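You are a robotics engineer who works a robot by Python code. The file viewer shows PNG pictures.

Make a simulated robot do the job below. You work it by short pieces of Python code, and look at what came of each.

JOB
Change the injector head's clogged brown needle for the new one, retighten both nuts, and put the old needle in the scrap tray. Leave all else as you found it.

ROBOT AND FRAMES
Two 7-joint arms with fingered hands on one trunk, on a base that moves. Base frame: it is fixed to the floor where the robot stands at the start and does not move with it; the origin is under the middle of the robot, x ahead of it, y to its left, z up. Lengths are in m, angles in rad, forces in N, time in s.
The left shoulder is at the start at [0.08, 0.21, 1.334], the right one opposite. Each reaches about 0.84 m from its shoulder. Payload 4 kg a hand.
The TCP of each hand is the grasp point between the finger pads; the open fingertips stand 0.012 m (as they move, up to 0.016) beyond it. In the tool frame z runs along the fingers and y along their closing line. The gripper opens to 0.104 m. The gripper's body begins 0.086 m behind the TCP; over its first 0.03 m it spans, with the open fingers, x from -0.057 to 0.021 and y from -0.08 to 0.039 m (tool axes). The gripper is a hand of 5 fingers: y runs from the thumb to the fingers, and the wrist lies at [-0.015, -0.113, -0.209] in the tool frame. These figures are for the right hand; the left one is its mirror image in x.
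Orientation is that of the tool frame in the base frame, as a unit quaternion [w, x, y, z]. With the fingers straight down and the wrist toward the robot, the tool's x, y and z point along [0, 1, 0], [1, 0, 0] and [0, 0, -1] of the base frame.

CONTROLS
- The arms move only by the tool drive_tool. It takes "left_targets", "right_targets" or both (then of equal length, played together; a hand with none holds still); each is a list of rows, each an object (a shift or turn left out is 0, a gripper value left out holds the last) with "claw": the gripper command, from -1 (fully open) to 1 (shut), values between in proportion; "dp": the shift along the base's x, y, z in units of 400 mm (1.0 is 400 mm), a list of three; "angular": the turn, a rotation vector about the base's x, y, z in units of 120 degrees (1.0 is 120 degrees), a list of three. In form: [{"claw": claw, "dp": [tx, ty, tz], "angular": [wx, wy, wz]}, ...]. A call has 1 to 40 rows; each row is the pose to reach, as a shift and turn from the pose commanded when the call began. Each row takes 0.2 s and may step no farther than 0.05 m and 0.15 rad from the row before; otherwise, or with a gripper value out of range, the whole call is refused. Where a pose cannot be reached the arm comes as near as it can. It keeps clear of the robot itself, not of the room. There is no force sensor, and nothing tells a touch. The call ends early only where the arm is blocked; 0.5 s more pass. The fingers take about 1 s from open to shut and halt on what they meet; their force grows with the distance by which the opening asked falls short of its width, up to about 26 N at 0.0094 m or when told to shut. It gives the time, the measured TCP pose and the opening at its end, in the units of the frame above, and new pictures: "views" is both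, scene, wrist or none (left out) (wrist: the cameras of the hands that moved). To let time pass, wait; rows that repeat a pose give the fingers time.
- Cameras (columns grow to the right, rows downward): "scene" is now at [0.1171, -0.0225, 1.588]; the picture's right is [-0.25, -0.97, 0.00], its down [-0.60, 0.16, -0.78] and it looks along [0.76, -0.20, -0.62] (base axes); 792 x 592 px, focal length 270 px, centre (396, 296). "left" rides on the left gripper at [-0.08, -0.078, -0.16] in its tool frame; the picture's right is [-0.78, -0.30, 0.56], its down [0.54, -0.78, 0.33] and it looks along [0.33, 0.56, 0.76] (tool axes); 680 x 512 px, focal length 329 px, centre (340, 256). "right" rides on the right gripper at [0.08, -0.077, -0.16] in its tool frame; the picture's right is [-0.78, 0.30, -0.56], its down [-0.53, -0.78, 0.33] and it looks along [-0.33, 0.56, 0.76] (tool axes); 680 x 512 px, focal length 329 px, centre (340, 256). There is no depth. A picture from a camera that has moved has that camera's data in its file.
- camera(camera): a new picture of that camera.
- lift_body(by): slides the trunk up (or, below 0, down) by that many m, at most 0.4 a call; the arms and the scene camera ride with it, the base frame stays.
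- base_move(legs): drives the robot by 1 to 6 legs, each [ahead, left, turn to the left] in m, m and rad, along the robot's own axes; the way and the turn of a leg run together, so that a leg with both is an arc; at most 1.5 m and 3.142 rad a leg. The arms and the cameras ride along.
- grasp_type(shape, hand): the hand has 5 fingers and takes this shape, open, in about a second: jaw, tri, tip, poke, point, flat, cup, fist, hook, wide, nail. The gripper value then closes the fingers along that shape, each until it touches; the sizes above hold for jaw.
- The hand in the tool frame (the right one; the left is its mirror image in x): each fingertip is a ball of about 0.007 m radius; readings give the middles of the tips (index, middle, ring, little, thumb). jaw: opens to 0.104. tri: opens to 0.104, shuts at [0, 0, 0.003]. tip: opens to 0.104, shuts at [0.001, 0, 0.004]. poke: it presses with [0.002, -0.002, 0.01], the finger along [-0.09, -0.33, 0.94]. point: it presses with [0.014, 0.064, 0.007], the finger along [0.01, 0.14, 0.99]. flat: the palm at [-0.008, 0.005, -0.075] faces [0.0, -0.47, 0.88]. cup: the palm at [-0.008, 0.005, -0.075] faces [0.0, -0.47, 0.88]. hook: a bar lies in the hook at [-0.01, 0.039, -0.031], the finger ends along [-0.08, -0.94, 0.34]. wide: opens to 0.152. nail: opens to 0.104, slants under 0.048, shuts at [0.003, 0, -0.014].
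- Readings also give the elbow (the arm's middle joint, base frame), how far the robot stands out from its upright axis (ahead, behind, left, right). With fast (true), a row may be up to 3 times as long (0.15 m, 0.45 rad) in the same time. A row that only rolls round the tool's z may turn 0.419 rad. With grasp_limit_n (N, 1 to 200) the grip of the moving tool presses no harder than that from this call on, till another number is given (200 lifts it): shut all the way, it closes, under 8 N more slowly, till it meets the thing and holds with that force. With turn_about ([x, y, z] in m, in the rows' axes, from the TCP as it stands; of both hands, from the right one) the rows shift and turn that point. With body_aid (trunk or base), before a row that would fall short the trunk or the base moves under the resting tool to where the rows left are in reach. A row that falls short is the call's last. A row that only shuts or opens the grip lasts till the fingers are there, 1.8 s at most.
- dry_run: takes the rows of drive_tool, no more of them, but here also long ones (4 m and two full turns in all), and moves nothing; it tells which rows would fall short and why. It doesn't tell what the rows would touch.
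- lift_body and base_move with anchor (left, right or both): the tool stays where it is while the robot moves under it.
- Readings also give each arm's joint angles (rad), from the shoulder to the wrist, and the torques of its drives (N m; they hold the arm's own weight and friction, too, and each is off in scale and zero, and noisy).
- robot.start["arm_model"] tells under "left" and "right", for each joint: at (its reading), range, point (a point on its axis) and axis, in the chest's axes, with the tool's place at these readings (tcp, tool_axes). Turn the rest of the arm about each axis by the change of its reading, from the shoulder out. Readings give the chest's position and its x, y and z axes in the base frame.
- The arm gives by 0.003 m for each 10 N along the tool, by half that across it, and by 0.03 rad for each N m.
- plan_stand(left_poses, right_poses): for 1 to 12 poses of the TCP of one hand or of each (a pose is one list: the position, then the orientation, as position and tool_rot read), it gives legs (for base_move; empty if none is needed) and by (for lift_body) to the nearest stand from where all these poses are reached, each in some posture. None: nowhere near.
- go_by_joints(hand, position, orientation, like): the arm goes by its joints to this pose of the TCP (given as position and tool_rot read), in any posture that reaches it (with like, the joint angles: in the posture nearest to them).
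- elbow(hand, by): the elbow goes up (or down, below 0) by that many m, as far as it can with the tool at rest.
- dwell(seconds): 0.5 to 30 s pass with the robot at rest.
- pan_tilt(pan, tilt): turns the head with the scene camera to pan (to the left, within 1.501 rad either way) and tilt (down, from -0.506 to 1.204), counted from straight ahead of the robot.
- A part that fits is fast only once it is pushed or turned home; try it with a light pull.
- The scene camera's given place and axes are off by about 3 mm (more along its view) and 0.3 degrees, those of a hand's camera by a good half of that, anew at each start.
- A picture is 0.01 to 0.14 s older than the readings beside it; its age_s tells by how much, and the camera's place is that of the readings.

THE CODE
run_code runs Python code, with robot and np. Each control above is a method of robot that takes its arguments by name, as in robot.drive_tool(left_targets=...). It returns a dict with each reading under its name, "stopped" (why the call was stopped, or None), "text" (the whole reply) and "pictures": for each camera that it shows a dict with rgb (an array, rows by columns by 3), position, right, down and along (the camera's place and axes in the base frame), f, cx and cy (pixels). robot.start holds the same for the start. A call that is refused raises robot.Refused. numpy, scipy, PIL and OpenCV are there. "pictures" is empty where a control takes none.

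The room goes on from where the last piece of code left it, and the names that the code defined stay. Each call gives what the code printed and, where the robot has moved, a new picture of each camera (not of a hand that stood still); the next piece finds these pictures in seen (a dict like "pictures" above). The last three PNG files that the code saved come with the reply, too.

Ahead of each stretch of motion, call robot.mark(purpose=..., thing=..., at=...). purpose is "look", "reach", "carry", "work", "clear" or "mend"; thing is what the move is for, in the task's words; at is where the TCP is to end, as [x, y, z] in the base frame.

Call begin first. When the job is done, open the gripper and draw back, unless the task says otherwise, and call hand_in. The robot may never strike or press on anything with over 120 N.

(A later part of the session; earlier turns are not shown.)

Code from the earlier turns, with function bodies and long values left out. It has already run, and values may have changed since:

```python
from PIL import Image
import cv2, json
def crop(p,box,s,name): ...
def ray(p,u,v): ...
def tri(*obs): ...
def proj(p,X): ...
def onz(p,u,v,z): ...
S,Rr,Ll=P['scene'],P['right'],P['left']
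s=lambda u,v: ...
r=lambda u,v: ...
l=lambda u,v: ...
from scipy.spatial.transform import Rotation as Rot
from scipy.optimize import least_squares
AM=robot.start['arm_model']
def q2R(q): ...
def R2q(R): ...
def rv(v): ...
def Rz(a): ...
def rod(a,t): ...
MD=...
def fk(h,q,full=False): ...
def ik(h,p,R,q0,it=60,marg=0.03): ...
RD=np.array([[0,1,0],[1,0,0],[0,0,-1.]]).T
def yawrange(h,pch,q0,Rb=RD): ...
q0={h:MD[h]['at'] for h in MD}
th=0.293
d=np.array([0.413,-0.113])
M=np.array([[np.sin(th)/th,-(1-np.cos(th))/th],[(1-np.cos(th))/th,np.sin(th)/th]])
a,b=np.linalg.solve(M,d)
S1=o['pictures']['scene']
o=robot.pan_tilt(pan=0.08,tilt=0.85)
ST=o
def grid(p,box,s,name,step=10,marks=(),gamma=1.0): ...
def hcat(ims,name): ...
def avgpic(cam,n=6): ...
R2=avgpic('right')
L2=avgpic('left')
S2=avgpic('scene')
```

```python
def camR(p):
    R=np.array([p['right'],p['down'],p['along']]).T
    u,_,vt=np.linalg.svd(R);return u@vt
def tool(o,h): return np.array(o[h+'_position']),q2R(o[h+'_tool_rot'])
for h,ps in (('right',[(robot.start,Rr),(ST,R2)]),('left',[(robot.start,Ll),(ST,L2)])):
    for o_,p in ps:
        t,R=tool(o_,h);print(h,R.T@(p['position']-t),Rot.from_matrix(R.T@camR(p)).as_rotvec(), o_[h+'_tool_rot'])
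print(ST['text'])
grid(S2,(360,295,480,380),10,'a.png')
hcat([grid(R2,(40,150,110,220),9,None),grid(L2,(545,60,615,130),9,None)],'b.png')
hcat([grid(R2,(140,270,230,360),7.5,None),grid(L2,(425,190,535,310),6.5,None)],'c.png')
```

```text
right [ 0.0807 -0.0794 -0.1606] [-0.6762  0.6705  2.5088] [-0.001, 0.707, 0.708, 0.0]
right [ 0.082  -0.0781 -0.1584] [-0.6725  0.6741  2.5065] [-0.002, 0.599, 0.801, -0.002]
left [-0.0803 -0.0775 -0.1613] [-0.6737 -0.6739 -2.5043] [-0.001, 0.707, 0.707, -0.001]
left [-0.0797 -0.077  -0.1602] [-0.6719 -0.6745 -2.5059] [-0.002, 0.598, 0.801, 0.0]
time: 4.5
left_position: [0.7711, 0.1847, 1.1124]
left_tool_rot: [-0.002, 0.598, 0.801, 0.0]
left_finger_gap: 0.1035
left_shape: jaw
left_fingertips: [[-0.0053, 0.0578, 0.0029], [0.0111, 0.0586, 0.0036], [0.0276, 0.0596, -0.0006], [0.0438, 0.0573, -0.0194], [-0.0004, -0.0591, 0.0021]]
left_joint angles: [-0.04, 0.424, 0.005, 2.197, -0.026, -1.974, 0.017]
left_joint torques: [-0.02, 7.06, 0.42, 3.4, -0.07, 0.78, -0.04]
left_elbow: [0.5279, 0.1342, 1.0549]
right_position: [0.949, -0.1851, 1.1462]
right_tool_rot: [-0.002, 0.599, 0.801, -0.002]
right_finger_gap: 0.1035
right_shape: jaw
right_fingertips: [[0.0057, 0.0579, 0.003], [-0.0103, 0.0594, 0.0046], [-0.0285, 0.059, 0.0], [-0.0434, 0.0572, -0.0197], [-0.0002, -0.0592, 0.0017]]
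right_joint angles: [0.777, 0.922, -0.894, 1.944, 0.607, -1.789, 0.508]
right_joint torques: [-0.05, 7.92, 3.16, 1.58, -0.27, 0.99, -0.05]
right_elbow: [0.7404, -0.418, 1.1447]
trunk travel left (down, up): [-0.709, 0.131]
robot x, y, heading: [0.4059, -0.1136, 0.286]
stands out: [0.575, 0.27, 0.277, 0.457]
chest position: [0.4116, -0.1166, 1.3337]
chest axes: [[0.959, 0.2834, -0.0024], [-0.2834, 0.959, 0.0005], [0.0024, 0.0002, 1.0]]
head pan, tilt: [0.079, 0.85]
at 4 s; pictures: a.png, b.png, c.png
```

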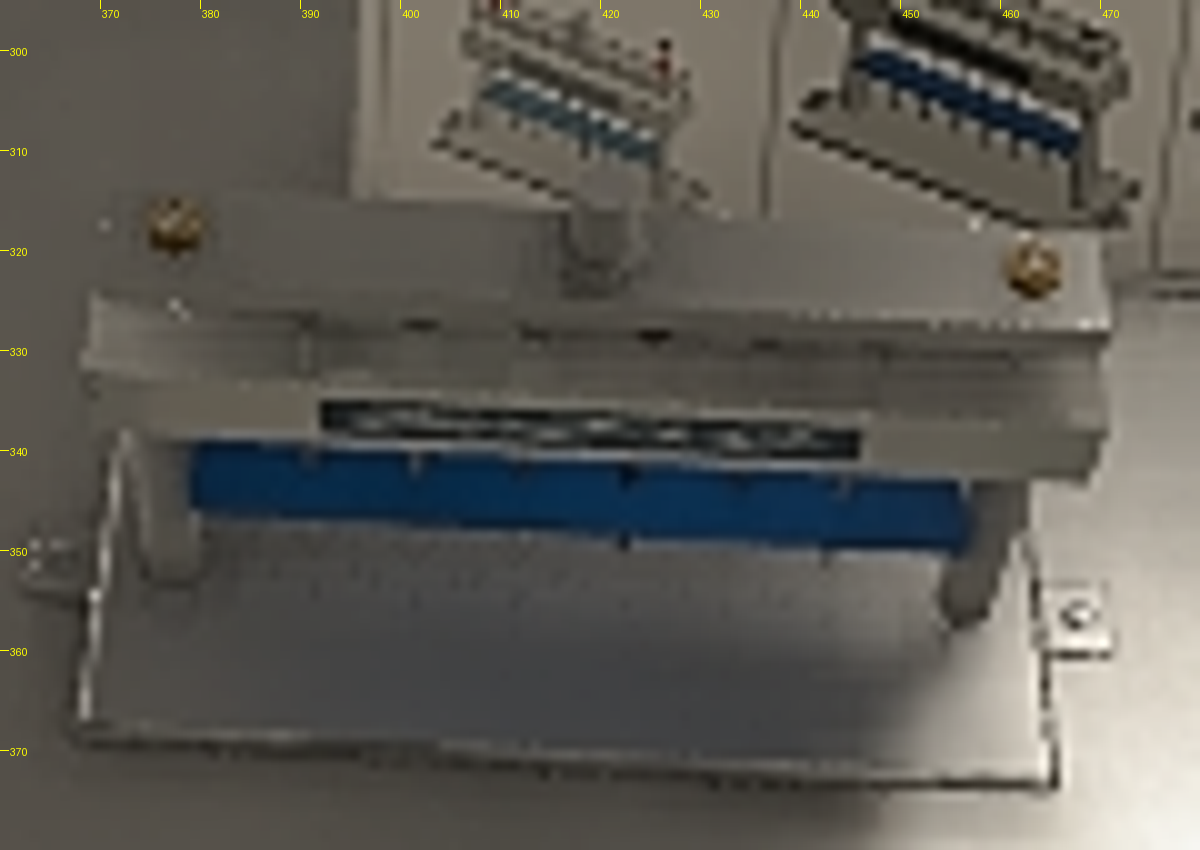

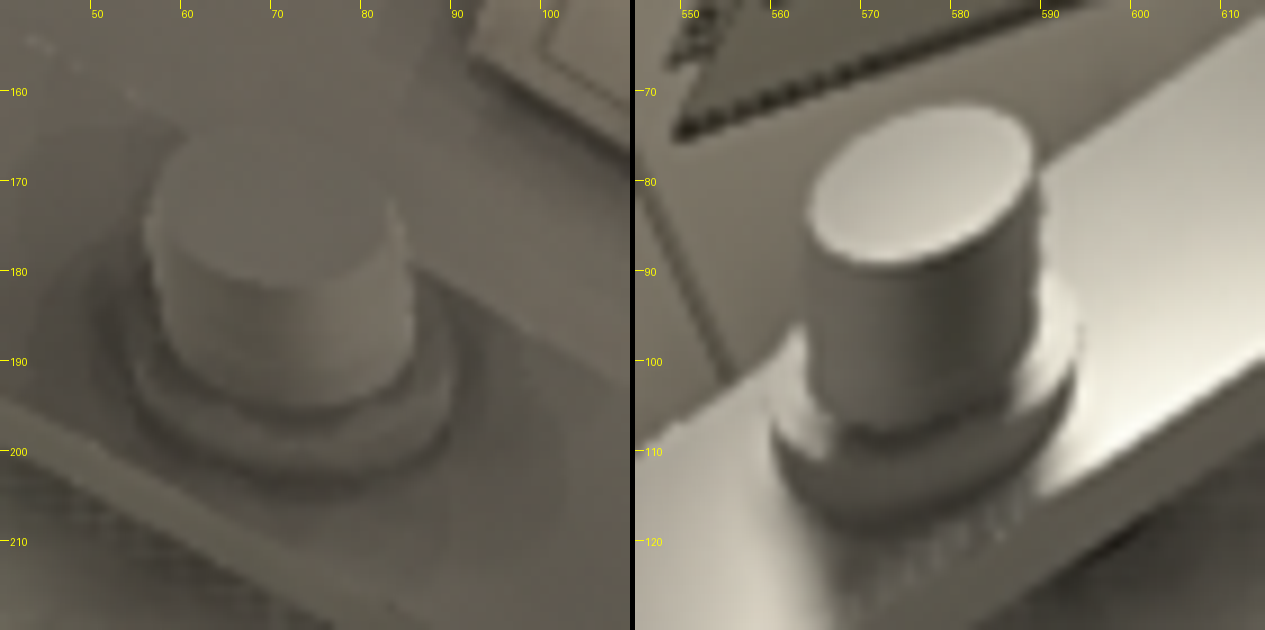

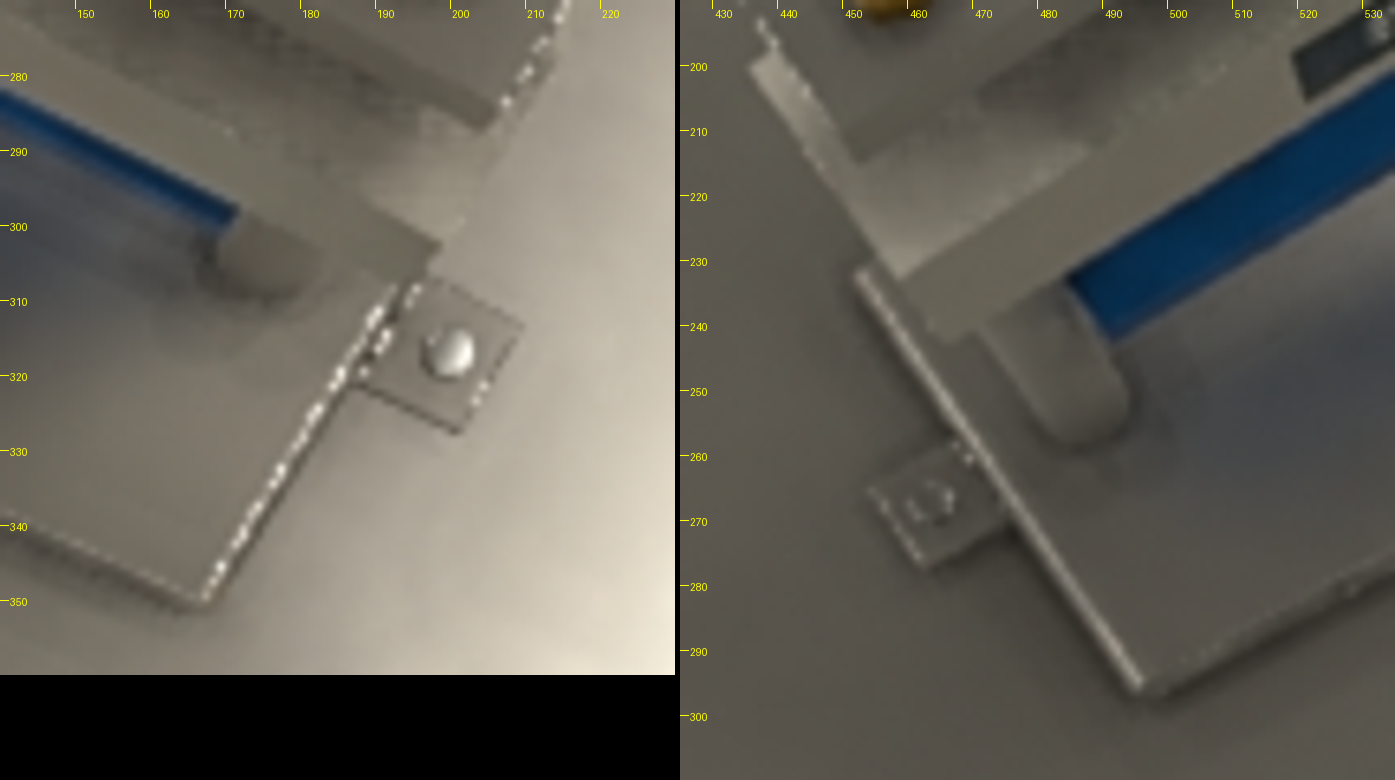

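```python
PICS={}  # name -> (cam, pic, stand)
def addpic(n,cam,p,stand=1): PICS[n]=(cam,p,stand)
addpic('S0','scene',S,0);addpic('R0','right',Rr,0);addpic('L0','left',Ll,0)
addpic('S1','scene',S1);addpic('S2','scene',S2);addpic('R2','right',R2);addpic('L2','left',L2)
PAR={}  # name -> [value, prior mean, sigma]
def par(n,v,s): 
    v=np.atleast_1d(np.array(v,float));PAR[n]=[v.copy(),v.copy(),np.broadcast_to(np.array(s,float),v.shape).copy()]
par('c_scene',np.zeros(6),[.003,.003,.005,.005,.005,.005]);par('c_left',np.zeros(6),[.0017,.0017,.003,.003,.003,.003]);par('c_right',np.zeros(6),[.0017,.0017,.003,.003,.003,.003])
par('stand0',np.zeros(3),[.002,.002,.002])
par('H',[0.94,0.017,0.98,0.29],[.1,.1,.1,.1])
for n,v in dict(sv=0.115,sz=0.006,kz=0.025,bl=0.135,bw=0.016,bt=0.01,ml=0.135,mw=0.02,mz=-0.025,mz2=-0.05,pl=0.145,pw=0.05,pz=-0.165,tv=0.16,tz=-0.168,nv=-0.015,nz1=-0.1,nz2=-0.145).items(): par(n,v,0.05)
def Hp(V,u,v,z):
    H=V['H'];c,s_=np.cos(H[3]),np.sin(H[3]);u,v,z=[float(np.ravel(a)[0]) for a in(u,v,z)]
    return np.array([H[0]+c*u-s_*v,H[1]+s_*u+c*v,H[2]+z])
FE={'nutL':lambda V:Hp(V,0,V['sv'],V['sz']),'nutR':lambda V:Hp(V,0,-V['sv'],V['sz']),'knob':lambda V:Hp(V,0,0,V['kz']),
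 'tabL':lambda V:Hp(V,0,V['tv'],V['tz']),'tabR':lambda V:Hp(V,0,-V['tv'],V['tz']),'br1':lambda V:Hp(V,0,V['nv'],V['nz1']),'br2':lambda V:Hp(V,0,V['nv'],V['nz2'])}
for fb,su in(('F',-1),('B',1)):
  for lr,sv in(('L',1),('R',-1)):
    FE['barT'+fb+lr]=lambda V,su=su,sv=sv:Hp(V,su*V['bw'],sv*V['bl'],0)
    FE['barB'+fb+lr]=lambda V,su=su,sv=sv:Hp(V,su*V['bw'],sv*V['bl'],-V['bt'])
    FE['manT'+fb+lr]=lambda V,su=su,sv=sv:Hp(V,su*V['mw'],sv*V['ml'],V['mz'])
    FE['manB'+fb+lr]=lambda V,su=su,sv=sv:Hp(V,su*V['mw'],sv*V['ml'],V['mz2'])
    FE['plT'+fb+lr]=lambda V,su=su,sv=sv:Hp(V,su*V['pw'],sv*V['pl'],V['pz'])
def freept(n,x): par('p_'+n,x,0.3);FE[n]=lambda V,n=n:V['p_'+n]
OBS=[]
def ob(pic,f,u,v,s=0.5): OBS.append((pic,f,u,v,s))
def cpose(n,V):
    cam,p,st=PICS[n];R=camR(p) if 'R' not in p else p['R'];p['R']=R;t=np.array(p['position'],float)
    c=V['c_'+cam]+V.get('n_'+n,0)
    t=t+R@c[:3];R=R@rv(c[3:])
    if st==0:
        s_=V['stand0'];Q=Rz(s_[2]);t=Q@t+[s_[0],s_[1],0];R=Q@R
    return t,R
def vals(): return {k:v[0] for k,v in PAR.items()}
def cp(n):
    t,R=cpose(n,vals());p=dict(PICS[n][1]);p.update(position=t,right=R[:,0],down=R[:,1],along=R[:,2],R=R);return p
def BA(verbose=True):
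    for n in PICS:
        if 'n_'+n not in PAR: par('n_'+n,np.zeros(6),[.0007]*3+[.0015]*3)
    keys=list(PAR);sz=[len(PAR[k][0]) for k in keys];ix=np.cumsum([0]+sz)
    m=np.concatenate([PAR[k][1] for k in keys]);sg=np.concatenate([PAR[k][2] for k in keys])
    def un(x): return {k:x[ix[i]:ix[i+1]] for i,k in enumerate(keys)}
    def res(x):
        V=un(x);C={n:cpose(n,V) for n in PICS};F={};out=[]
        for n,f,u,v,s_ in OBS:
            if f not in F:F[f]=FE[f](V)
            t,R=C[n];d=R.T@(F[f]-t);p=PICS[n][1]
            out+=[(p['cx']+p['f']*d[0]/d[2]-u)/s_,(p['cy']+p['f']*d[1]/d[2]-v)/s_]
        return np.r_[out,(x-m)/sg]
    r_=least_squares(res,np.concatenate([PAR[k][0] for k in keys]),x_scale=np.minimum(sg,0.003),loss='soft_l1',f_scale=2)
    V=un(r_.x);sd=un(np.sqrt(np.diag(np.linalg.inv(r_.jac.T@r_.jac))))
    for k in keys:PAR[k][0]=V[k].copy()
    e=res(r_.x)[:2*len(OBS)].reshape(-1,2)
    print('rms',np.sqrt((e**2).mean()),[(o_[0],o_[1],(x*o_[4]).round(1).tolist()) for o_,x in zip(OBS,e) if np.abs(x).max()>2])
    if verbose:
        for k in keys:
            if not k.startswith('n_'):print(k,V[k],sd[k])
    return V,sd
for a in [('L2','nutL',456.8,183.7),('S2','nutL',377.5,317.0),('L0','nutL',260+265/4,207/4),('S0','nutL',260+222/6,210+561/6),
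 ('R2','nutR',198.6,258.8),('S2','nutR',463.3,321.3),('R0','nutR',90+887/4,160/4),('S0','nutR',260+582/6,210+440/6),
 ('R2','knob',70,173),('L2','knob',576.8,80.4),('S0','knob',260+404/6,210+466/6),
 ('L2','barTBL',434.5,189.5),('L2','barBFL',452.5,214.8),('L2','barTFL',449.5,210.5),('R2','barTBR',222.6,259.3),('R2','barTFR',207.5,283.7),('R2','barBFR',204.5,287.5),('S2','barTFR',471,327.5),
 ('L0','barTBL',260+222/4,250/4),('L0','barBFL',260+277/4,283/4),('R0','barBFR',90+905/4,243/4),('R0','barTFR',90+924/4,227/4),
 ('L2','manTFL',458.5,233),('L2','manBFL',465.5,243),('L2','manTBL',436,200),('R2','manTFR',199,302.5),('S2','manTFR',470.6,338.2),('S2','manBFR',468.8,343),('S2','manTFL',368,332),
 ('L0','manTFL',260+311/4,342/4),('L0','manBFL',260+347/4,388/4),
 ('L2','plTFL',495.8,295.3),('S2','plTFL',368.3,368),('L2','plTBL',452.5,232),('R2','plTFR',167.3,349.8),('S2','plTFR',465.5,372.5),
 ('R0','plTFL',90+78/4,234/4),('R0','plTFR',90+758/4,567/4),('L0','plTFL',260+499/4,588/4),('L0','plTFR',260+940/4,66/4),('S0','plTFL',260+265/6,210+857/6),('S0','plTFR',260+684/6,210+684/6),('L0','plTBL',260+374/4,510/4),
 ('R2','tabR',199.8,316.8),('S2','tabR',467.7,356.3),('L2','tabL',463.5,267),('R0','tabR',90+797/4,498/4),('L0','tabL',260+413/4,570/4),('R0','tabL',90+85/4,122/4),('L0','tabR',260+870/4,28/4),('S0','tabR',260+667/6,210+632/6),
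 ('R0','br1',90+565/4,247/4),('L0','br1',260+602/4,175/4),('S0','br1',260+460/6,210+633/6),('S2','br1',423,342.7),
 ('R0','br2',90+536/4,319/4),('L0','br2',260+636/4,246/4),('S0','br2',260+472/6,210+683/6),('S2','br2',422.4,349.7)]: ob(*a)
freept('newtop',[1.03,-0.255,0.98]);freept('newtip',[1.03,-0.255,0.85])
for a in [('R2','newtop',364.2,303.3),('R0','newtop',90+1217/4,360/4),('S0','newtop',260+804/6,210+344/6),('R2','newtip',314.5,320.3),('R0','newtip',90+1067/4,527/4),('S0','newtip',260+808/6,210+486/6),('S2','newtip',330+936/5,170+832/5)]: ob(*a)
V,sd=BA()
```

```text
rms 0.6895957524626142 [('R0', 'barTFR', [-1.2, -0.6])]
c_scene [ 0.0018 -0.0005  0.0044  0.0073 -0.0002  0.0034] [0.0023 0.0023 0.0029 0.0029 0.0028 0.0028]
c_left [-0.0003  0.0017  0.0012 -0.0027  0.0023  0.0002] [0.0014 0.0015 0.002  0.0023 0.002  0.0022]
c_right [ 0.0008 -0.0005 -0.0007 -0.0019  0.0023 -0.0019] [0.0015 0.0014 0.0021 0.0021 0.0021 0.0022]
stand0 [0.0005 0.0006 0.0006] [0.0018 0.0015 0.0015]
H [0.9454 0.0159 0.9818 0.2995] [0.0021 0.0014 0.0027 0.0028]
sv [0.1146] [0.0007]
sz [0.0066] [0.0006]
kz [0.0305] [0.0008]
bl [0.1342] [0.0007]
bw [0.0155] [0.0003]
bt [0.0102] [0.0008]
ml [0.1393] [0.0008]
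mw [0.0252] [0.0004]
mz [-0.0321] [0.0007]
mz2 [-0.0597] [0.001]
pl [0.1475] [0.0008]
pw [0.057] [0.0005]
pz [-0.1756] [0.0012]
tv [0.1623] [0.0009]
tz [-0.176] [0.0013]
nv [-0.0162] [0.0005]
nz1 [-0.1111] [0.0011]
nz2 [-0.1534] [0.0013]
p_newtop [ 1.1141 -0.2736  0.956 ] [0.0035 0.0024 0.0036]
p_newtip [ 1.1171 -0.2757  0.8151] [0.0036 0.0025 0.0045]
at 4 s; pictures: none, as the robot has not moved
```

```python
def toH(X):
    H=PAR['H'][0];return Rz(-H[3])@(np.array(X)-H[:3])
def frH(u,v,z): return Hp(vals(),u,v,z)
ring=onz(cp('L2'),311.5,470.5,0.81);opn=onz(cp('L0'),334,253.3,0.804)
print(ring,opn,np.linalg.norm(ring-opn),toH(ring),toH(opn))
print(toH(onz(cp('L2'),365,433,0.805)),toH(onz(cp('L0'),302,299,0.805)))
for n in ('S0','S1','S2'):print(n,proj(cp(n),ring),proj(cp(n),opn))
print('table FL',toH(onz(cp('S2'),218,411,0.8)),'FR',toH(onz(cp('S2'),627,442,0.8)))
print('card TL',toH(tri((cp('S2'),398.2,232),(cp('S0'),283,247.5))[0]),'card TR',toH(tri((cp('S2'),534,237.4),(cp('R2'),451.5,181.5))[0]),'card BL',toH(tri((cp('R2'),93,155),(cp('L2'),416,110))[0]))
print('tray',toH(onz(cp('S0'),257.5,349.7,0.8)),toH(onz(cp('S0'),193,382,0.8)),toH(onz(cp('S0'),244,326.3,0.835)),toH(onz(cp('S0'),181,355,0.835)))
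c1=proj(cp('S1'),opn)
hcat([grid(S2,(270,370,320,410),12,None),grid(S1,(c1[0]-50,c1[1]-30,c1[0]+20,c1[1]+40),9,None)],'a.png')
grid(cp('L0'),(290,235,350,305),14,'b.png',gamma=0.7)
```

```text
[0.6465 0.4544 0.81  ] [0.7084 0.3215 0.804 ] 0.1467267184081202 [-0.1561  0.5072 -0.1718] [-0.1362  0.3619 -0.1778]
[-0.1398  0.402  -0.1768] [-0.1523  0.4674 -0.1768]
S0 [190.7886 426.0464] [244.7095 397.7295]
S1 [138.3843 543.3339] [216.1648 510.7168]
S2 [239.0389 391.2449] [291.4534 388.4255]
table FL [-0.2104  0.5466 -0.1818] FR [-0.2195 -0.5436 -0.1818]
card TL [0.2665 0.0755 0.0948] card TR [ 0.2856 -0.3535  0.0742] card BL [ 0.1001  0.0658 -0.0313]
tray [ 0.0579  0.2913 -0.1818] [ 0.0228  0.5022 -0.1818] [ 0.1765  0.3109 -0.1468] [ 0.1378  0.5226 -0.1468]
at 4 s; pictures: a.png, b.png
```

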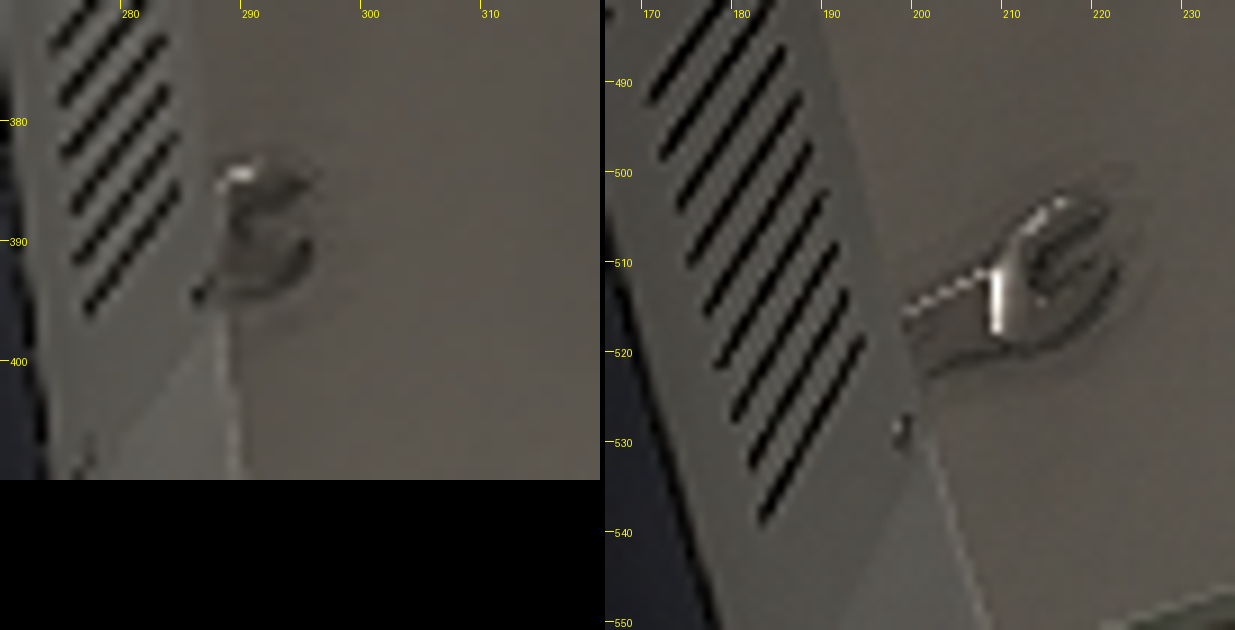

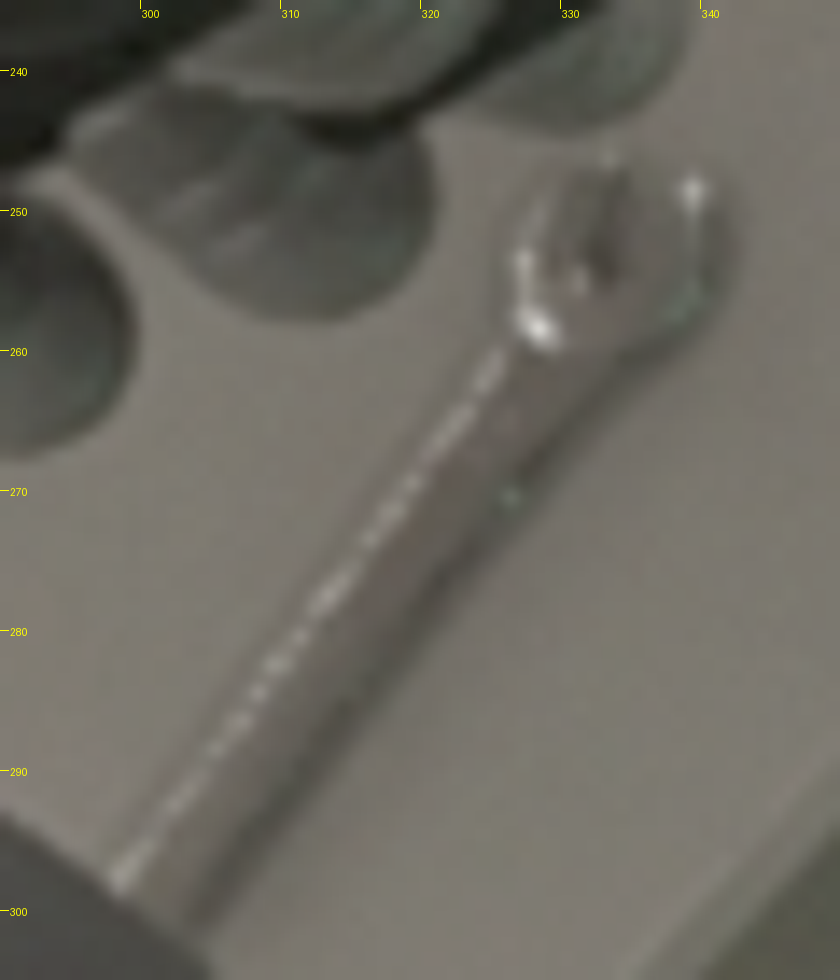

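```python
from scipy.spatial.transform import Slerp
HY=float(PAR['H'][0][3])
def RDy(deg): return Rz(HY+np.radians(deg))@RD
def g2c(g): return float(np.clip(1-2*g/0.104,-1,1))
CMD={}
for h,ps in(('left',[[0.7712,0.1854,1.1124],[0.7711,0.1847,1.1124]]),('right',[[0.9502,-0.1836,1.1447],[0.949,-0.1851,1.1462]])):
    CMD[h]=[np.mean(ps,0),q2R(ST[h+'_tool_rot']),-1.0]
LOG=[]
def path(h,wps,v=0.04,w=0.13,ease=True,nmin=1,start=None):
    """wps: list of (pos,R,claw or None); returns rows of (pos,R,claw)"""
    p0,R0,c0=start or CMD[h];P_=[p0];R_=[R0];C_=[c0]
    for wp in wps:
        P_.append(np.array(wp[0],float) if wp[0] is not None else P_[-1]);R_.append(wp[1] if wp[1] is not None else R_[-1]);C_.append(wp[2] if len(wp)>2 and wp[2] is not None else C_[-1])
    L=[max(np.linalg.norm(P_[i+1]-P_[i])/v,Rot.from_matrix(R_[i+1]@R_[i].T).magnitude()/w,1e-6) for i in range(len(wps))]
    T=np.r_[0,np.cumsum(L)];tot=T[-1]
    n=max(nmin,int(np.ceil(tot+(1 if ease and tot>1.5 else 0))))
    wt=np.ones(n)
    if ease and tot>1.5 and n>=3: wt[0]=0.55;wt[-1]=0.45
    ts=np.minimum(np.cumsum(wt)/wt.sum()*tot,tot)
    sl=Slerp(T,Rot.from_matrix(np.array(R_)));P_=np.array(P_)
    return [(np.array([np.interp(t,T,P_[:,k]) for k in range(3)]),sl(t).as_matrix(),float(np.interp(t,T,C_))) for t in ts]
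def torows(h,rows):
    p0,R0,_=CMD[h]
    return [dict(claw=float(np.clip(c,-1,1)),dp=((p-p0)/0.4).tolist(),angular=(Rot.from_matrix(R@R0.T).as_rotvec()/np.radians(120)).tolist()) for p,R,c in rows]
def drive(views='none',quiet=False,**kw):
    global ST
    hs={h:kw.pop(h) for h in('left','right') if h in kw}
    n=max(len(r_) for r_ in hs.values())
    for h in hs: hs[h]=list(hs[h])+[hs[h][-1]]*(n-len(hs[h]))
    o=robot.drive_tool(views=views,**{h+'_targets':torows(h,r_) for h,r_ in hs.items()},**kw)
    ST=o
    for h,r_ in hs.items():
        CMD[h]=[r_[-1][0].copy(),r_[-1][1].copy(),r_[-1][2]]
        t,R=tool(o,h);e=t-CMD[h][0];er=Rot.from_matrix(R@CMD[h][1].T).as_rotvec()
        LOG.append((h,o['time'],CMD[h][0].copy(),CMD[h][1].copy(),t,R,o[h+'_finger_gap'],np.array(o[h+'_joint angles']),np.array(o[h+'_joint torques'])))
        if not quiet: print(h,'t',o['time'],'H',toH(t),'err mm',(Rz(-HY)@e*1e3).round(1),'rot mrad',(Rz(-HY)@er*1e3).round(0),'gap',o[h+'_finger_gap'],'q',np.round(o[h+'_joint angles'],2))
    if o['stopped']: print('STOPPED',o['stopped'],'\n',o['text'][:600])
    return o
def dry(**kw):
    o=robot.dry_run(**{h+'_targets':torows(h,r_) for h,r_ in kw.items()});print(o['text'])
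def mark(pu,th,at): robot.mark(purpose=pu,thing=th,at=[float(a) for a in at])
def snap(name,cam,n=5):
    ps=[robot.camera(camera=cam)['pictures'][cam] for _ in range(n)]
    p=dict(ps[0]);p['rgb']=np.mean([q['rgb'].astype(float) for q in ps],0).round().astype(np.uint8)
    addpic(name,cam,p)
    if cam!='scene':
        p['cmd']=(CMD[cam][0].copy(),CMD[cam][1].copy());p['tool']=tool(ST,cam);p['tips']=np.array(ST[cam+'_fingertips']);p['q']=np.array(ST[cam+'_joint angles'])
    return p
dirs=(ring-opn);dirs[2]=0;dirs/=np.linalg.norm(dirs)
gp=opn+0.088*dirs;gp[2]=0.81
Rsp=RDy(7.8)
rows=path('left',[(gp+[0,0,0.075],Rsp,g2c(0.05))])
dry(left=rows)
mark('reach','spanner',gp)
o=drive(left=rows)
L3=snap('L3','left')
grid(L3,(280,200,600,420),4,'a.png',20,gamma=0.8)
```

```text
every row is in reach
left fingertips at the last pose, as now bent (base frame): [[0.725, 0.42, 0.883], [0.719, 0.436, 0.882], [0.713, 0.452, 0.886], [0.704, 0.465, 0.904], [0.617, 0.377, 0.883]]
left t 7.7 H [-0.1499  0.4489 -0.0946] err mm [-1.7 -0.3  2.2] rot mrad [-0. -0.  4.] gap 0.0497 q [ 0.42  0.06  0.41  1.66  0.4  -1.21 -0.73]
at 8 s; pictures: scene, left, a.png
```

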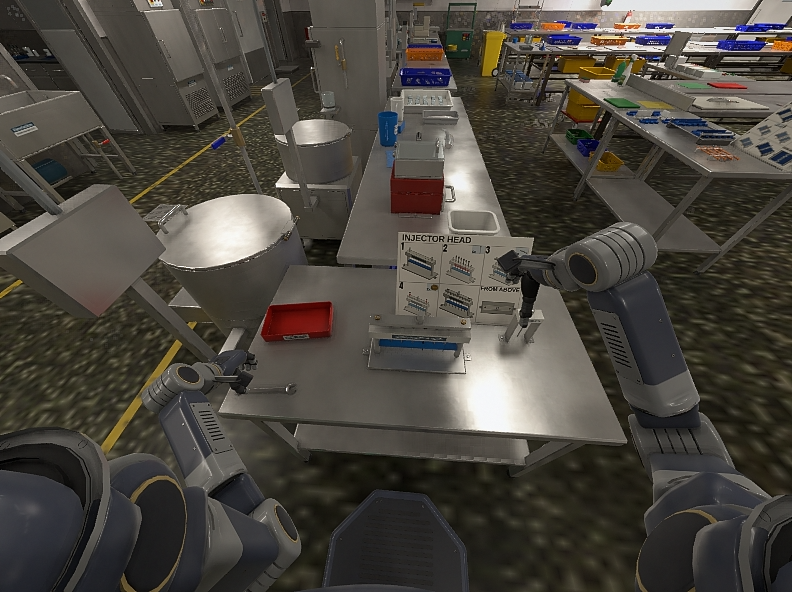

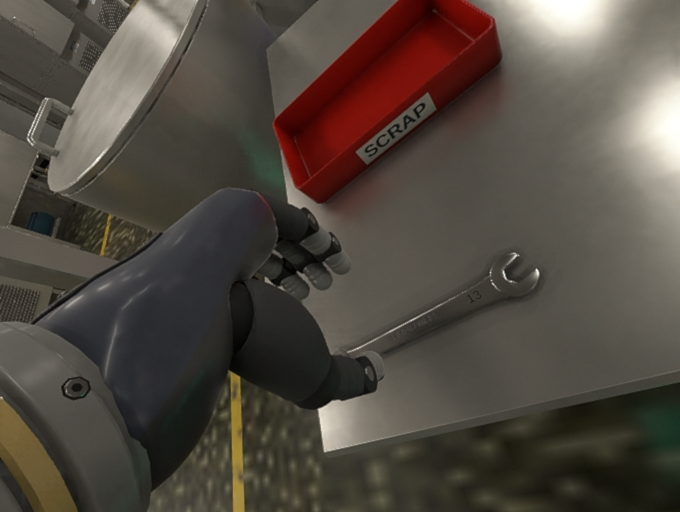

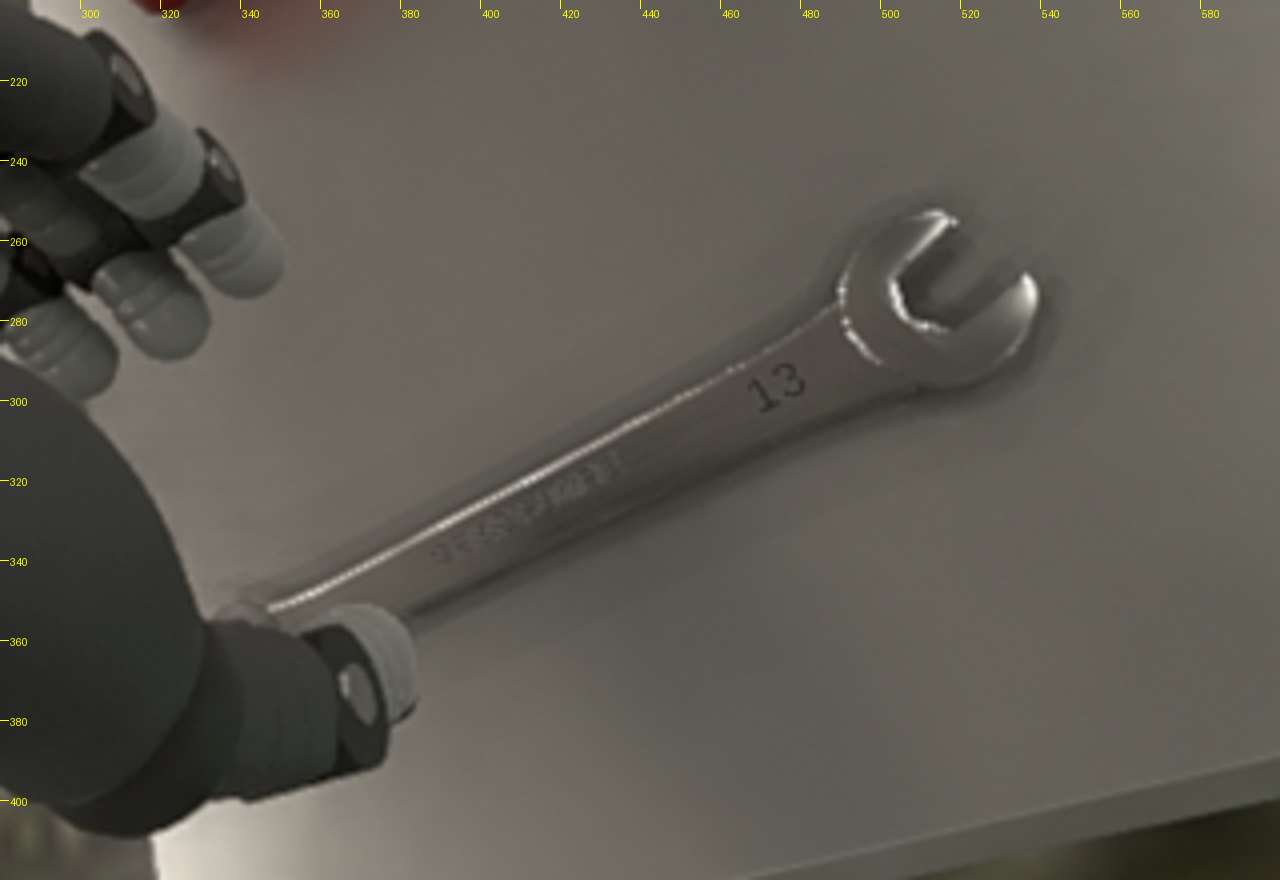

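```python
def topview(p,c,half,z,s=8,name=None,gamma=1.0,marks=(),step=0.01,frame=None):
    """top view in head frame: up = +u, left = +v ; c=(u,v); half=(hu,hv); s px per mm"""
    from PIL import ImageDraw
    nu,nv=int(2*half[0]*1e3*s),int(2*half[1]*1e3*s)
    U=c[0]+half[0]-(np.arange(nu)+.5)/s/1e3;W=c[1]+half[1]-(np.arange(nv)+.5)/s/1e3
    UU,WW=np.meshgrid(U,W,indexing='ij');H=PAR['H'][0]
    t0,R0=frame if frame is not None else (H[:3],Rz(H[3]))
    X=np.stack([UU,WW,np.full_like(UU,z)],-1)@R0.T+t0
    d=X-p['position'];zz=d@p['along']
    mx=(p['cx']+p['f']*(d@p['right'])/zz-.5).astype(np.float32);my=(p['cy']+p['f']*(d@p['down'])/zz-.5).astype(np.float32)
    a=cv2.remap(p['rgb'],mx,my,cv2.INTER_CUBIC);a=(255*(a/255.)**gamma).astype(np.uint8)
    im=Image.fromarray(a);dr=ImageDraw.Draw(im)
    f=lambda u,v:((c[1]+half[1]-v)*1e3*s,(c[0]+half[0]-u)*1e3*s)
    for k in range(int(np.ceil((c[0]-half[0])/step)),int((c[0]+half[0])//step)+1):
        y=f(k*step,0)[1];dr.line([(0,y),(8,y)],fill=(255,255,0));dr.text((10,y-5),'%.0f'%(k*step*1e3),fill=(255,255,0))
    for k in range(int(np.ceil((c[1]-half[1])/step)),int((c[1]+half[1])//step)+1):
        x=f(0,k*step)[0];dr.line([(x,0),(x,8)],fill=(255,255,0));dr.text((x-8,10),'%.0f'%(k*step*1e3),fill=(255,255,0))
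    for m in marks:
        m=np.array(m)
        if m.ndim==1:
            X_,Y_=f(*m[:2]);dr.line([(X_-5,Y_),(X_+5,Y_)],fill=(255,0,255));dr.line([(X_,Y_-5),(X_,Y_+5)],fill=(255,0,255))
        else: dr.line([f(*q[:2]) for q in m],fill=(0,255,255))
    if name: im.save(name)
    return im
S3=snap('S3','scene',2)
hcat([grid(L3,(305,432,345,472),10,None),grid(S3,(205,395,245,435),10,None),grid(L2,(290,490,330,512),10,None)],'a.png')
hcat([grid(L3,(260,0,520,215),3,None,20),grid(S3,(250,290,345,350),7,None)],'b.png')
topview(cp('L3'),(-0.145,0.43),(0.035,0.095),-0.1818+0.005,7,'c.png',gamma=0.8)
print(ST['left_fingertips'])
```

```text
[[-0.0062, 0.0338, 0.0036], [0.0113, 0.0312, 0.0034], [0.0264, 0.0329, 0.0006], [0.0417, 0.0341, -0.0121], [0.0001, -0.0296, 0.0031]]
at 8 s; pictures: a.png, b.png, c.png
```

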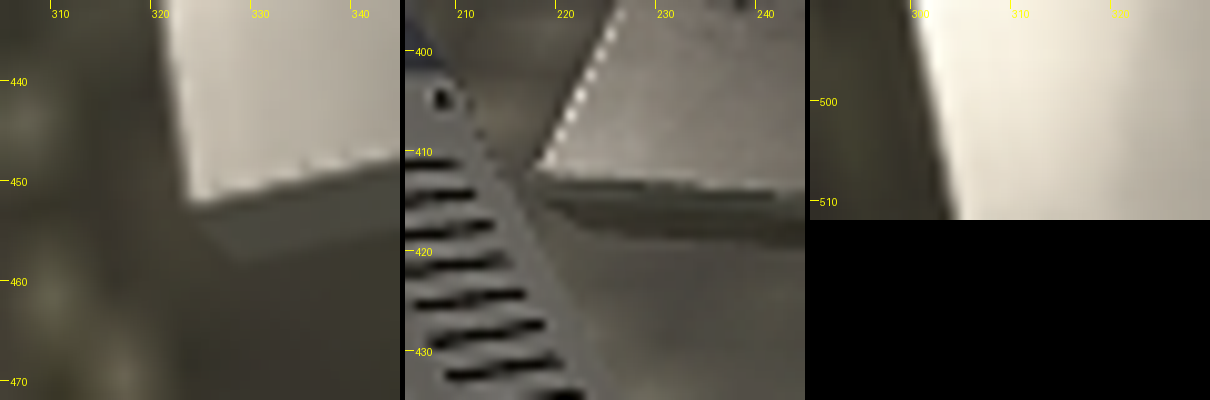

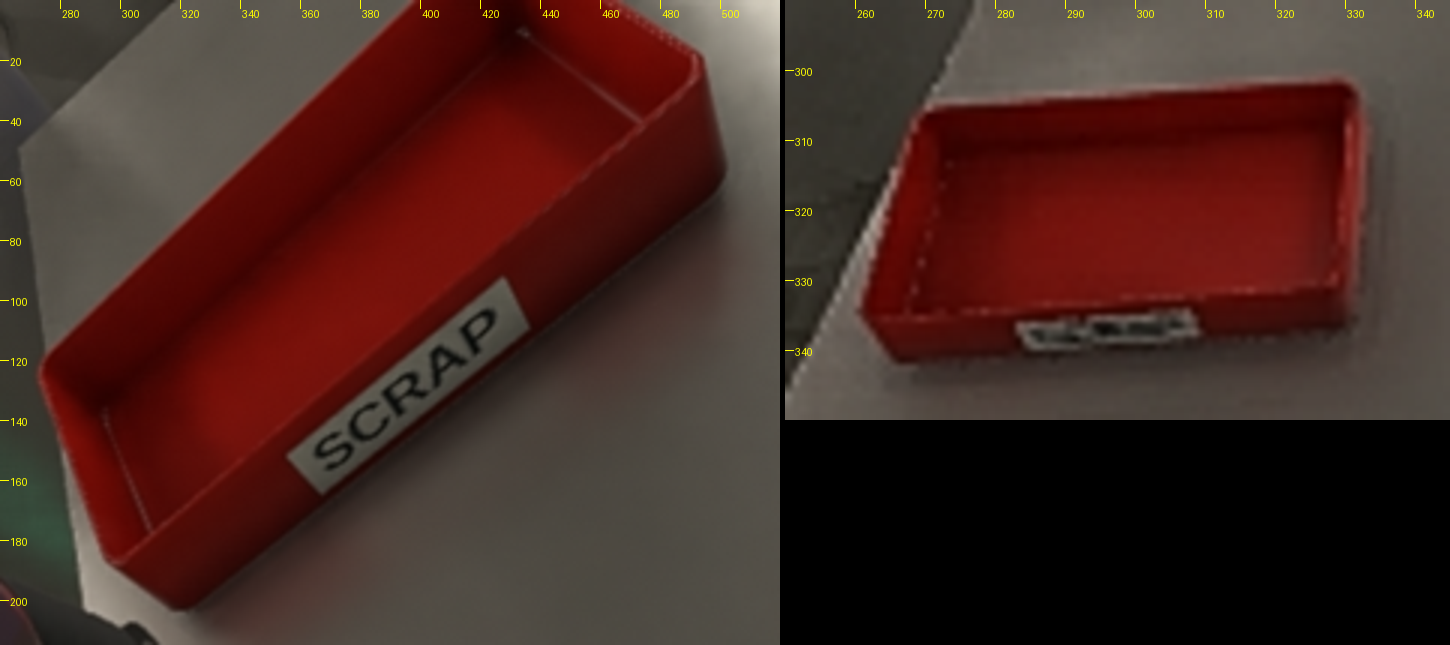

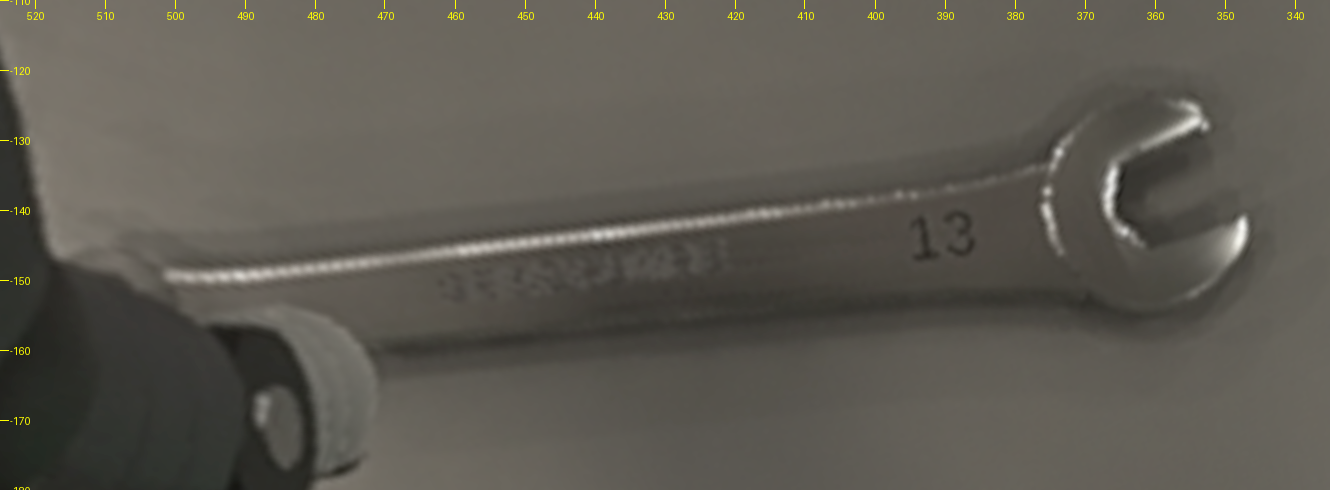

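```python
par('tabz',0.80,0.05)
def flatpt(n,x,dz): par('p_'+n,x[:2],0.3);FE[n]=lambda V,n=n,dz=dz:np.r_[V['p_'+n],V['tabz'][0]+dz]
flatpt('tFL',frH(-0.21,0.546,0),0);flatpt('tBL',frH(0.38,0.546,0),0)
freept('lab1',frH(0.03,0.43,-0.16));freept('lab2',frH(0.04,0.36,-0.16));freept('lab3',frH(0.03,0.43,-0.175));freept('lab4',frH(0.04,0.36,-0.175))
freept('spT1',frH(-0.127,0.353,-0.177));freept('spT2',frH(-0.142,0.347,-0.177));freept('spRing',ring)
for a in [('L3','tFL',323.7,452.5),('S3','tFL',218.2,412),('L3','tBL',266.3,49),('S3','tBL',289.3,265.5,1.0),('S0','tBL',179,322,1.0),
 ('L3','lab1',355,151.5),('S3','lab1',283,336),('L3','lab2',428,92),('S3','lab2',307.6,334.2),('L3','lab3',367.3,164.7),('S3','lab3',284.6,340),('L3','lab4',437,109),('S3','lab4',309,338),
 ('S0','lab1',160+309/6,300+404/6),('S0','lab2',160+461/6,300+334/6),('S0','lab3',160+322/6,300+432/6),('S0','lab4',160+475/6,300+358/6),
 ('L3','spT1',280+950/4,200+218/4,1),('L3','spT2',280+1028/4,200+275/4,1),('L0','spT1',333.5,246.3),('L0','spT2',339.4,247.7),('S1','spT1',221,503.5,1),('S1','spT2',222.3,510.3,1),
 ('L2','spRing',311,470.5),('S3','spRing',239,391,3)]: ob(*a)
V,sd=BA()
print(toH(V['p_spT1']),toH(V['p_spT2']))
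```

```text
rms 0.6122413526751004 [('R0', 'barTFR', [-1.2, -0.6])]
c_scene [ 0.0011 -0.0003  0.0045  0.0066  0.0006  0.002 ] [0.0021 0.0023 0.0025 0.0028 0.0025 0.0022]
c_left [-0.0002  0.0016  0.0012 -0.0034  0.0021 -0.0005] [0.0014 0.0015 0.002  0.0022 0.002  0.0021]
c_right [ 0.001  -0.0002 -0.0003 -0.002   0.0024 -0.0023] [0.0015 0.0014 0.002  0.0021 0.0021 0.0022]
stand0 [-0.0001  0.0003  0.0006] [0.0014 0.0014 0.0014]
H [0.9458 0.0156 0.9807 0.3002] [0.002  0.0014 0.0024 0.0027]
sv [0.1149] [0.0006]
sz [0.0066] [0.0006]
kz [0.0307] [0.0008]
bl [0.1345] [0.0006]
bw [0.0156] [0.0003]
bt [0.0103] [0.0008]
ml [0.1396] [0.0006]
mw [0.0253] [0.0004]
mz [-0.0321] [0.0007]
mz2 [-0.0599] [0.001]
pl [0.1478] [0.0006]
pw [0.0571] [0.0005]
pz [-0.1761] [0.001]
tv [0.1627] [0.0007]
tz [-0.1765] [0.0011]
nv [-0.0163] [0.0005]
nz1 [-0.1114] [0.001]
nz2 [-0.1539] [0.0011]
p_newtop [ 1.1152 -0.2745  0.9548] [0.0034 0.0022 0.0034]
p_newtip [ 1.1182 -0.2767  0.8135] [0.0035 0.0023 0.0041]
tabz [0.803] [0.0042]
p_tFL [0.5791 0.4697] [0.002  0.0032]
p_tBL [1.153  0.6469] [0.0071 0.0053]
p_lab1 [0.838  0.4378 0.8296] [0.004  0.0032 0.0045]
p_lab2 [0.8708 0.3642 0.8315] [0.0034 0.002  0.0035]
p_lab3 [0.8353 0.436  0.8092] [0.0041 0.0033 0.0049]
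p_lab4 [0.8692 0.3633 0.8108] [0.0035 0.0021 0.0038]
p_spT1 [0.7203 0.3162 0.8053] [0.0024 0.0018 0.0038]
p_spT2 [0.7083 0.3059 0.8063] [0.0022 0.0017 0.0036]
p_spRing [0.6459 0.4551 0.8096] [0.0038 0.0173 0.0217]
[-0.1265  0.3538 -0.1754] [-0.1411  0.3475 -0.1744]
at 8 s; pictures: none, as the robot has not moved
```

```python
gp=frH(-0.1517,0.4455,0);gp[2]=0.802
mark('reach','spanner',gp)
o=robot.grasp_type(shape='nail',hand='left');ST=o;CMD['left'][2]=-1.0
print(o['left_finger_gap'],o['left_fingertips'])
Rsp=RDy(7.0)
rows=path('left',[(gp+[0,0,0.03],Rsp,g2c(0.026))],v=0.012)
o=drive(left=rows)
print(o['left_fingertips'])
L4=snap('L4','left')
tp,tR=tool(o,'left')
grid(L4,(270,230,430,390),7,'a.png',10,gamma=0.7,marks=[proj(cp('L4'),tp+tR@np.array(t)) for t in o['left_fingertips']])
```

```text
0.0987 [[-0.001, 0.0582, 0.0024], [0.0092, -0.0033, -0.0427], [0.0248, -0.0063, -0.053], [0.0366, -0.009, -0.0572], [0.0004, -0.0584, 0.0026]]
left t 10.3 H [-0.1532  0.4458 -0.1487] err mm [-1.5  0.3 -0. ] rot mrad [-2. -1. -1.] gap 0.0303 q [ 0.42  0.02  0.4   1.51  0.45 -1.05 -0.82]
[[-0.0025, 0.0222, -0.0123], [0.0088, -0.0036, -0.0472], [0.0252, -0.0071, -0.056], [0.0353, -0.009, -0.0623], [-0.0001, -0.0239, -0.0149]]
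at 10 s; pictures: scene, left, a.png
```

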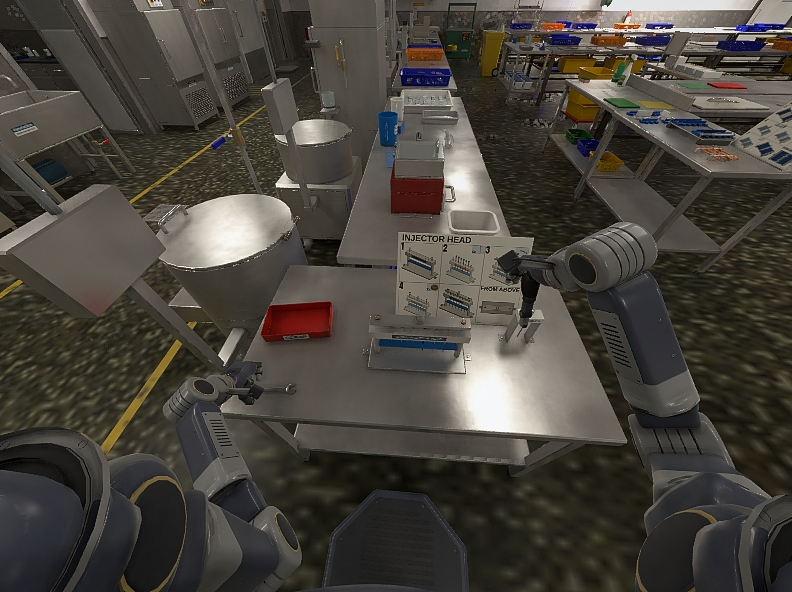

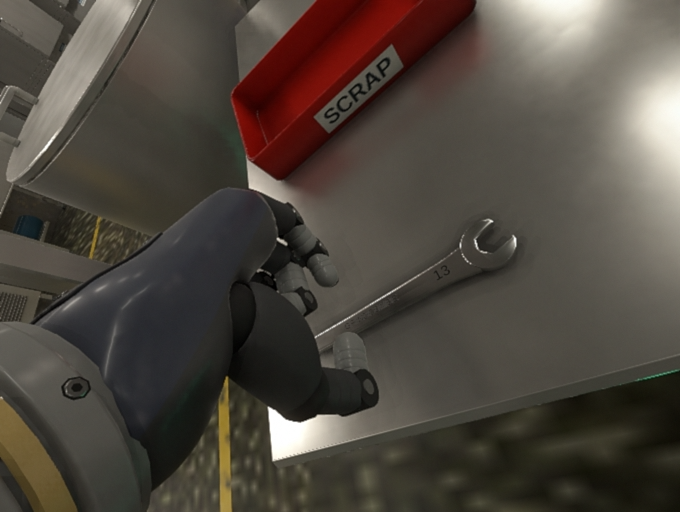

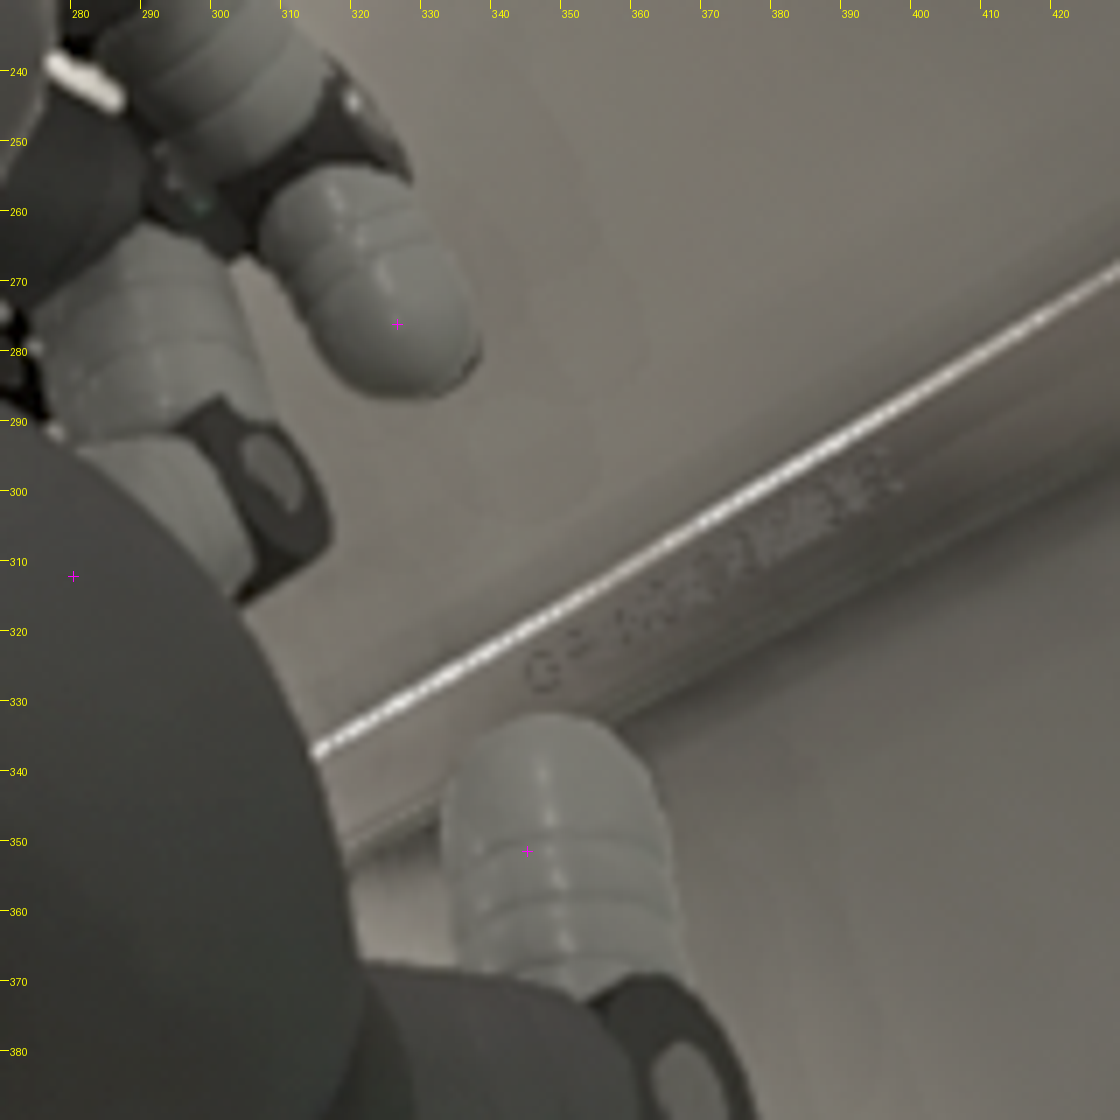

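```python
def around(n,fs,half=12,s=12,name='a.png',gamma=0.8):
    p=cp(n);V=vals();ims=[]
    for f in fs:
        c=proj(p,FE[f](V));ims.append(grid(p,(c[0]-half,c[1]-half,c[0]+half,c[1]+half),s,None,5,marks=[c],gamma=gamma));print(f,c.round(1))
    return hcat(ims,name)
around('L4',['tFL','tBL','lab1','lab2','lab3','lab4'],10,11)
hcat([grid(L3,(455,245,545,310),8,None,10,gamma=0.8),grid(L4,(425,210,525,285),8,None,10,gamma=0.8)],'b.png')
```

```text
tFL [271.8 464.6]
tBL [235.1  27.1]
lab1 [314.  118.6]
lab2 [392.6  45.5]
lab3 [329.5 135.2]
lab4 [404.8  67.5]
at 10 s; pictures: a.png, b.png
```

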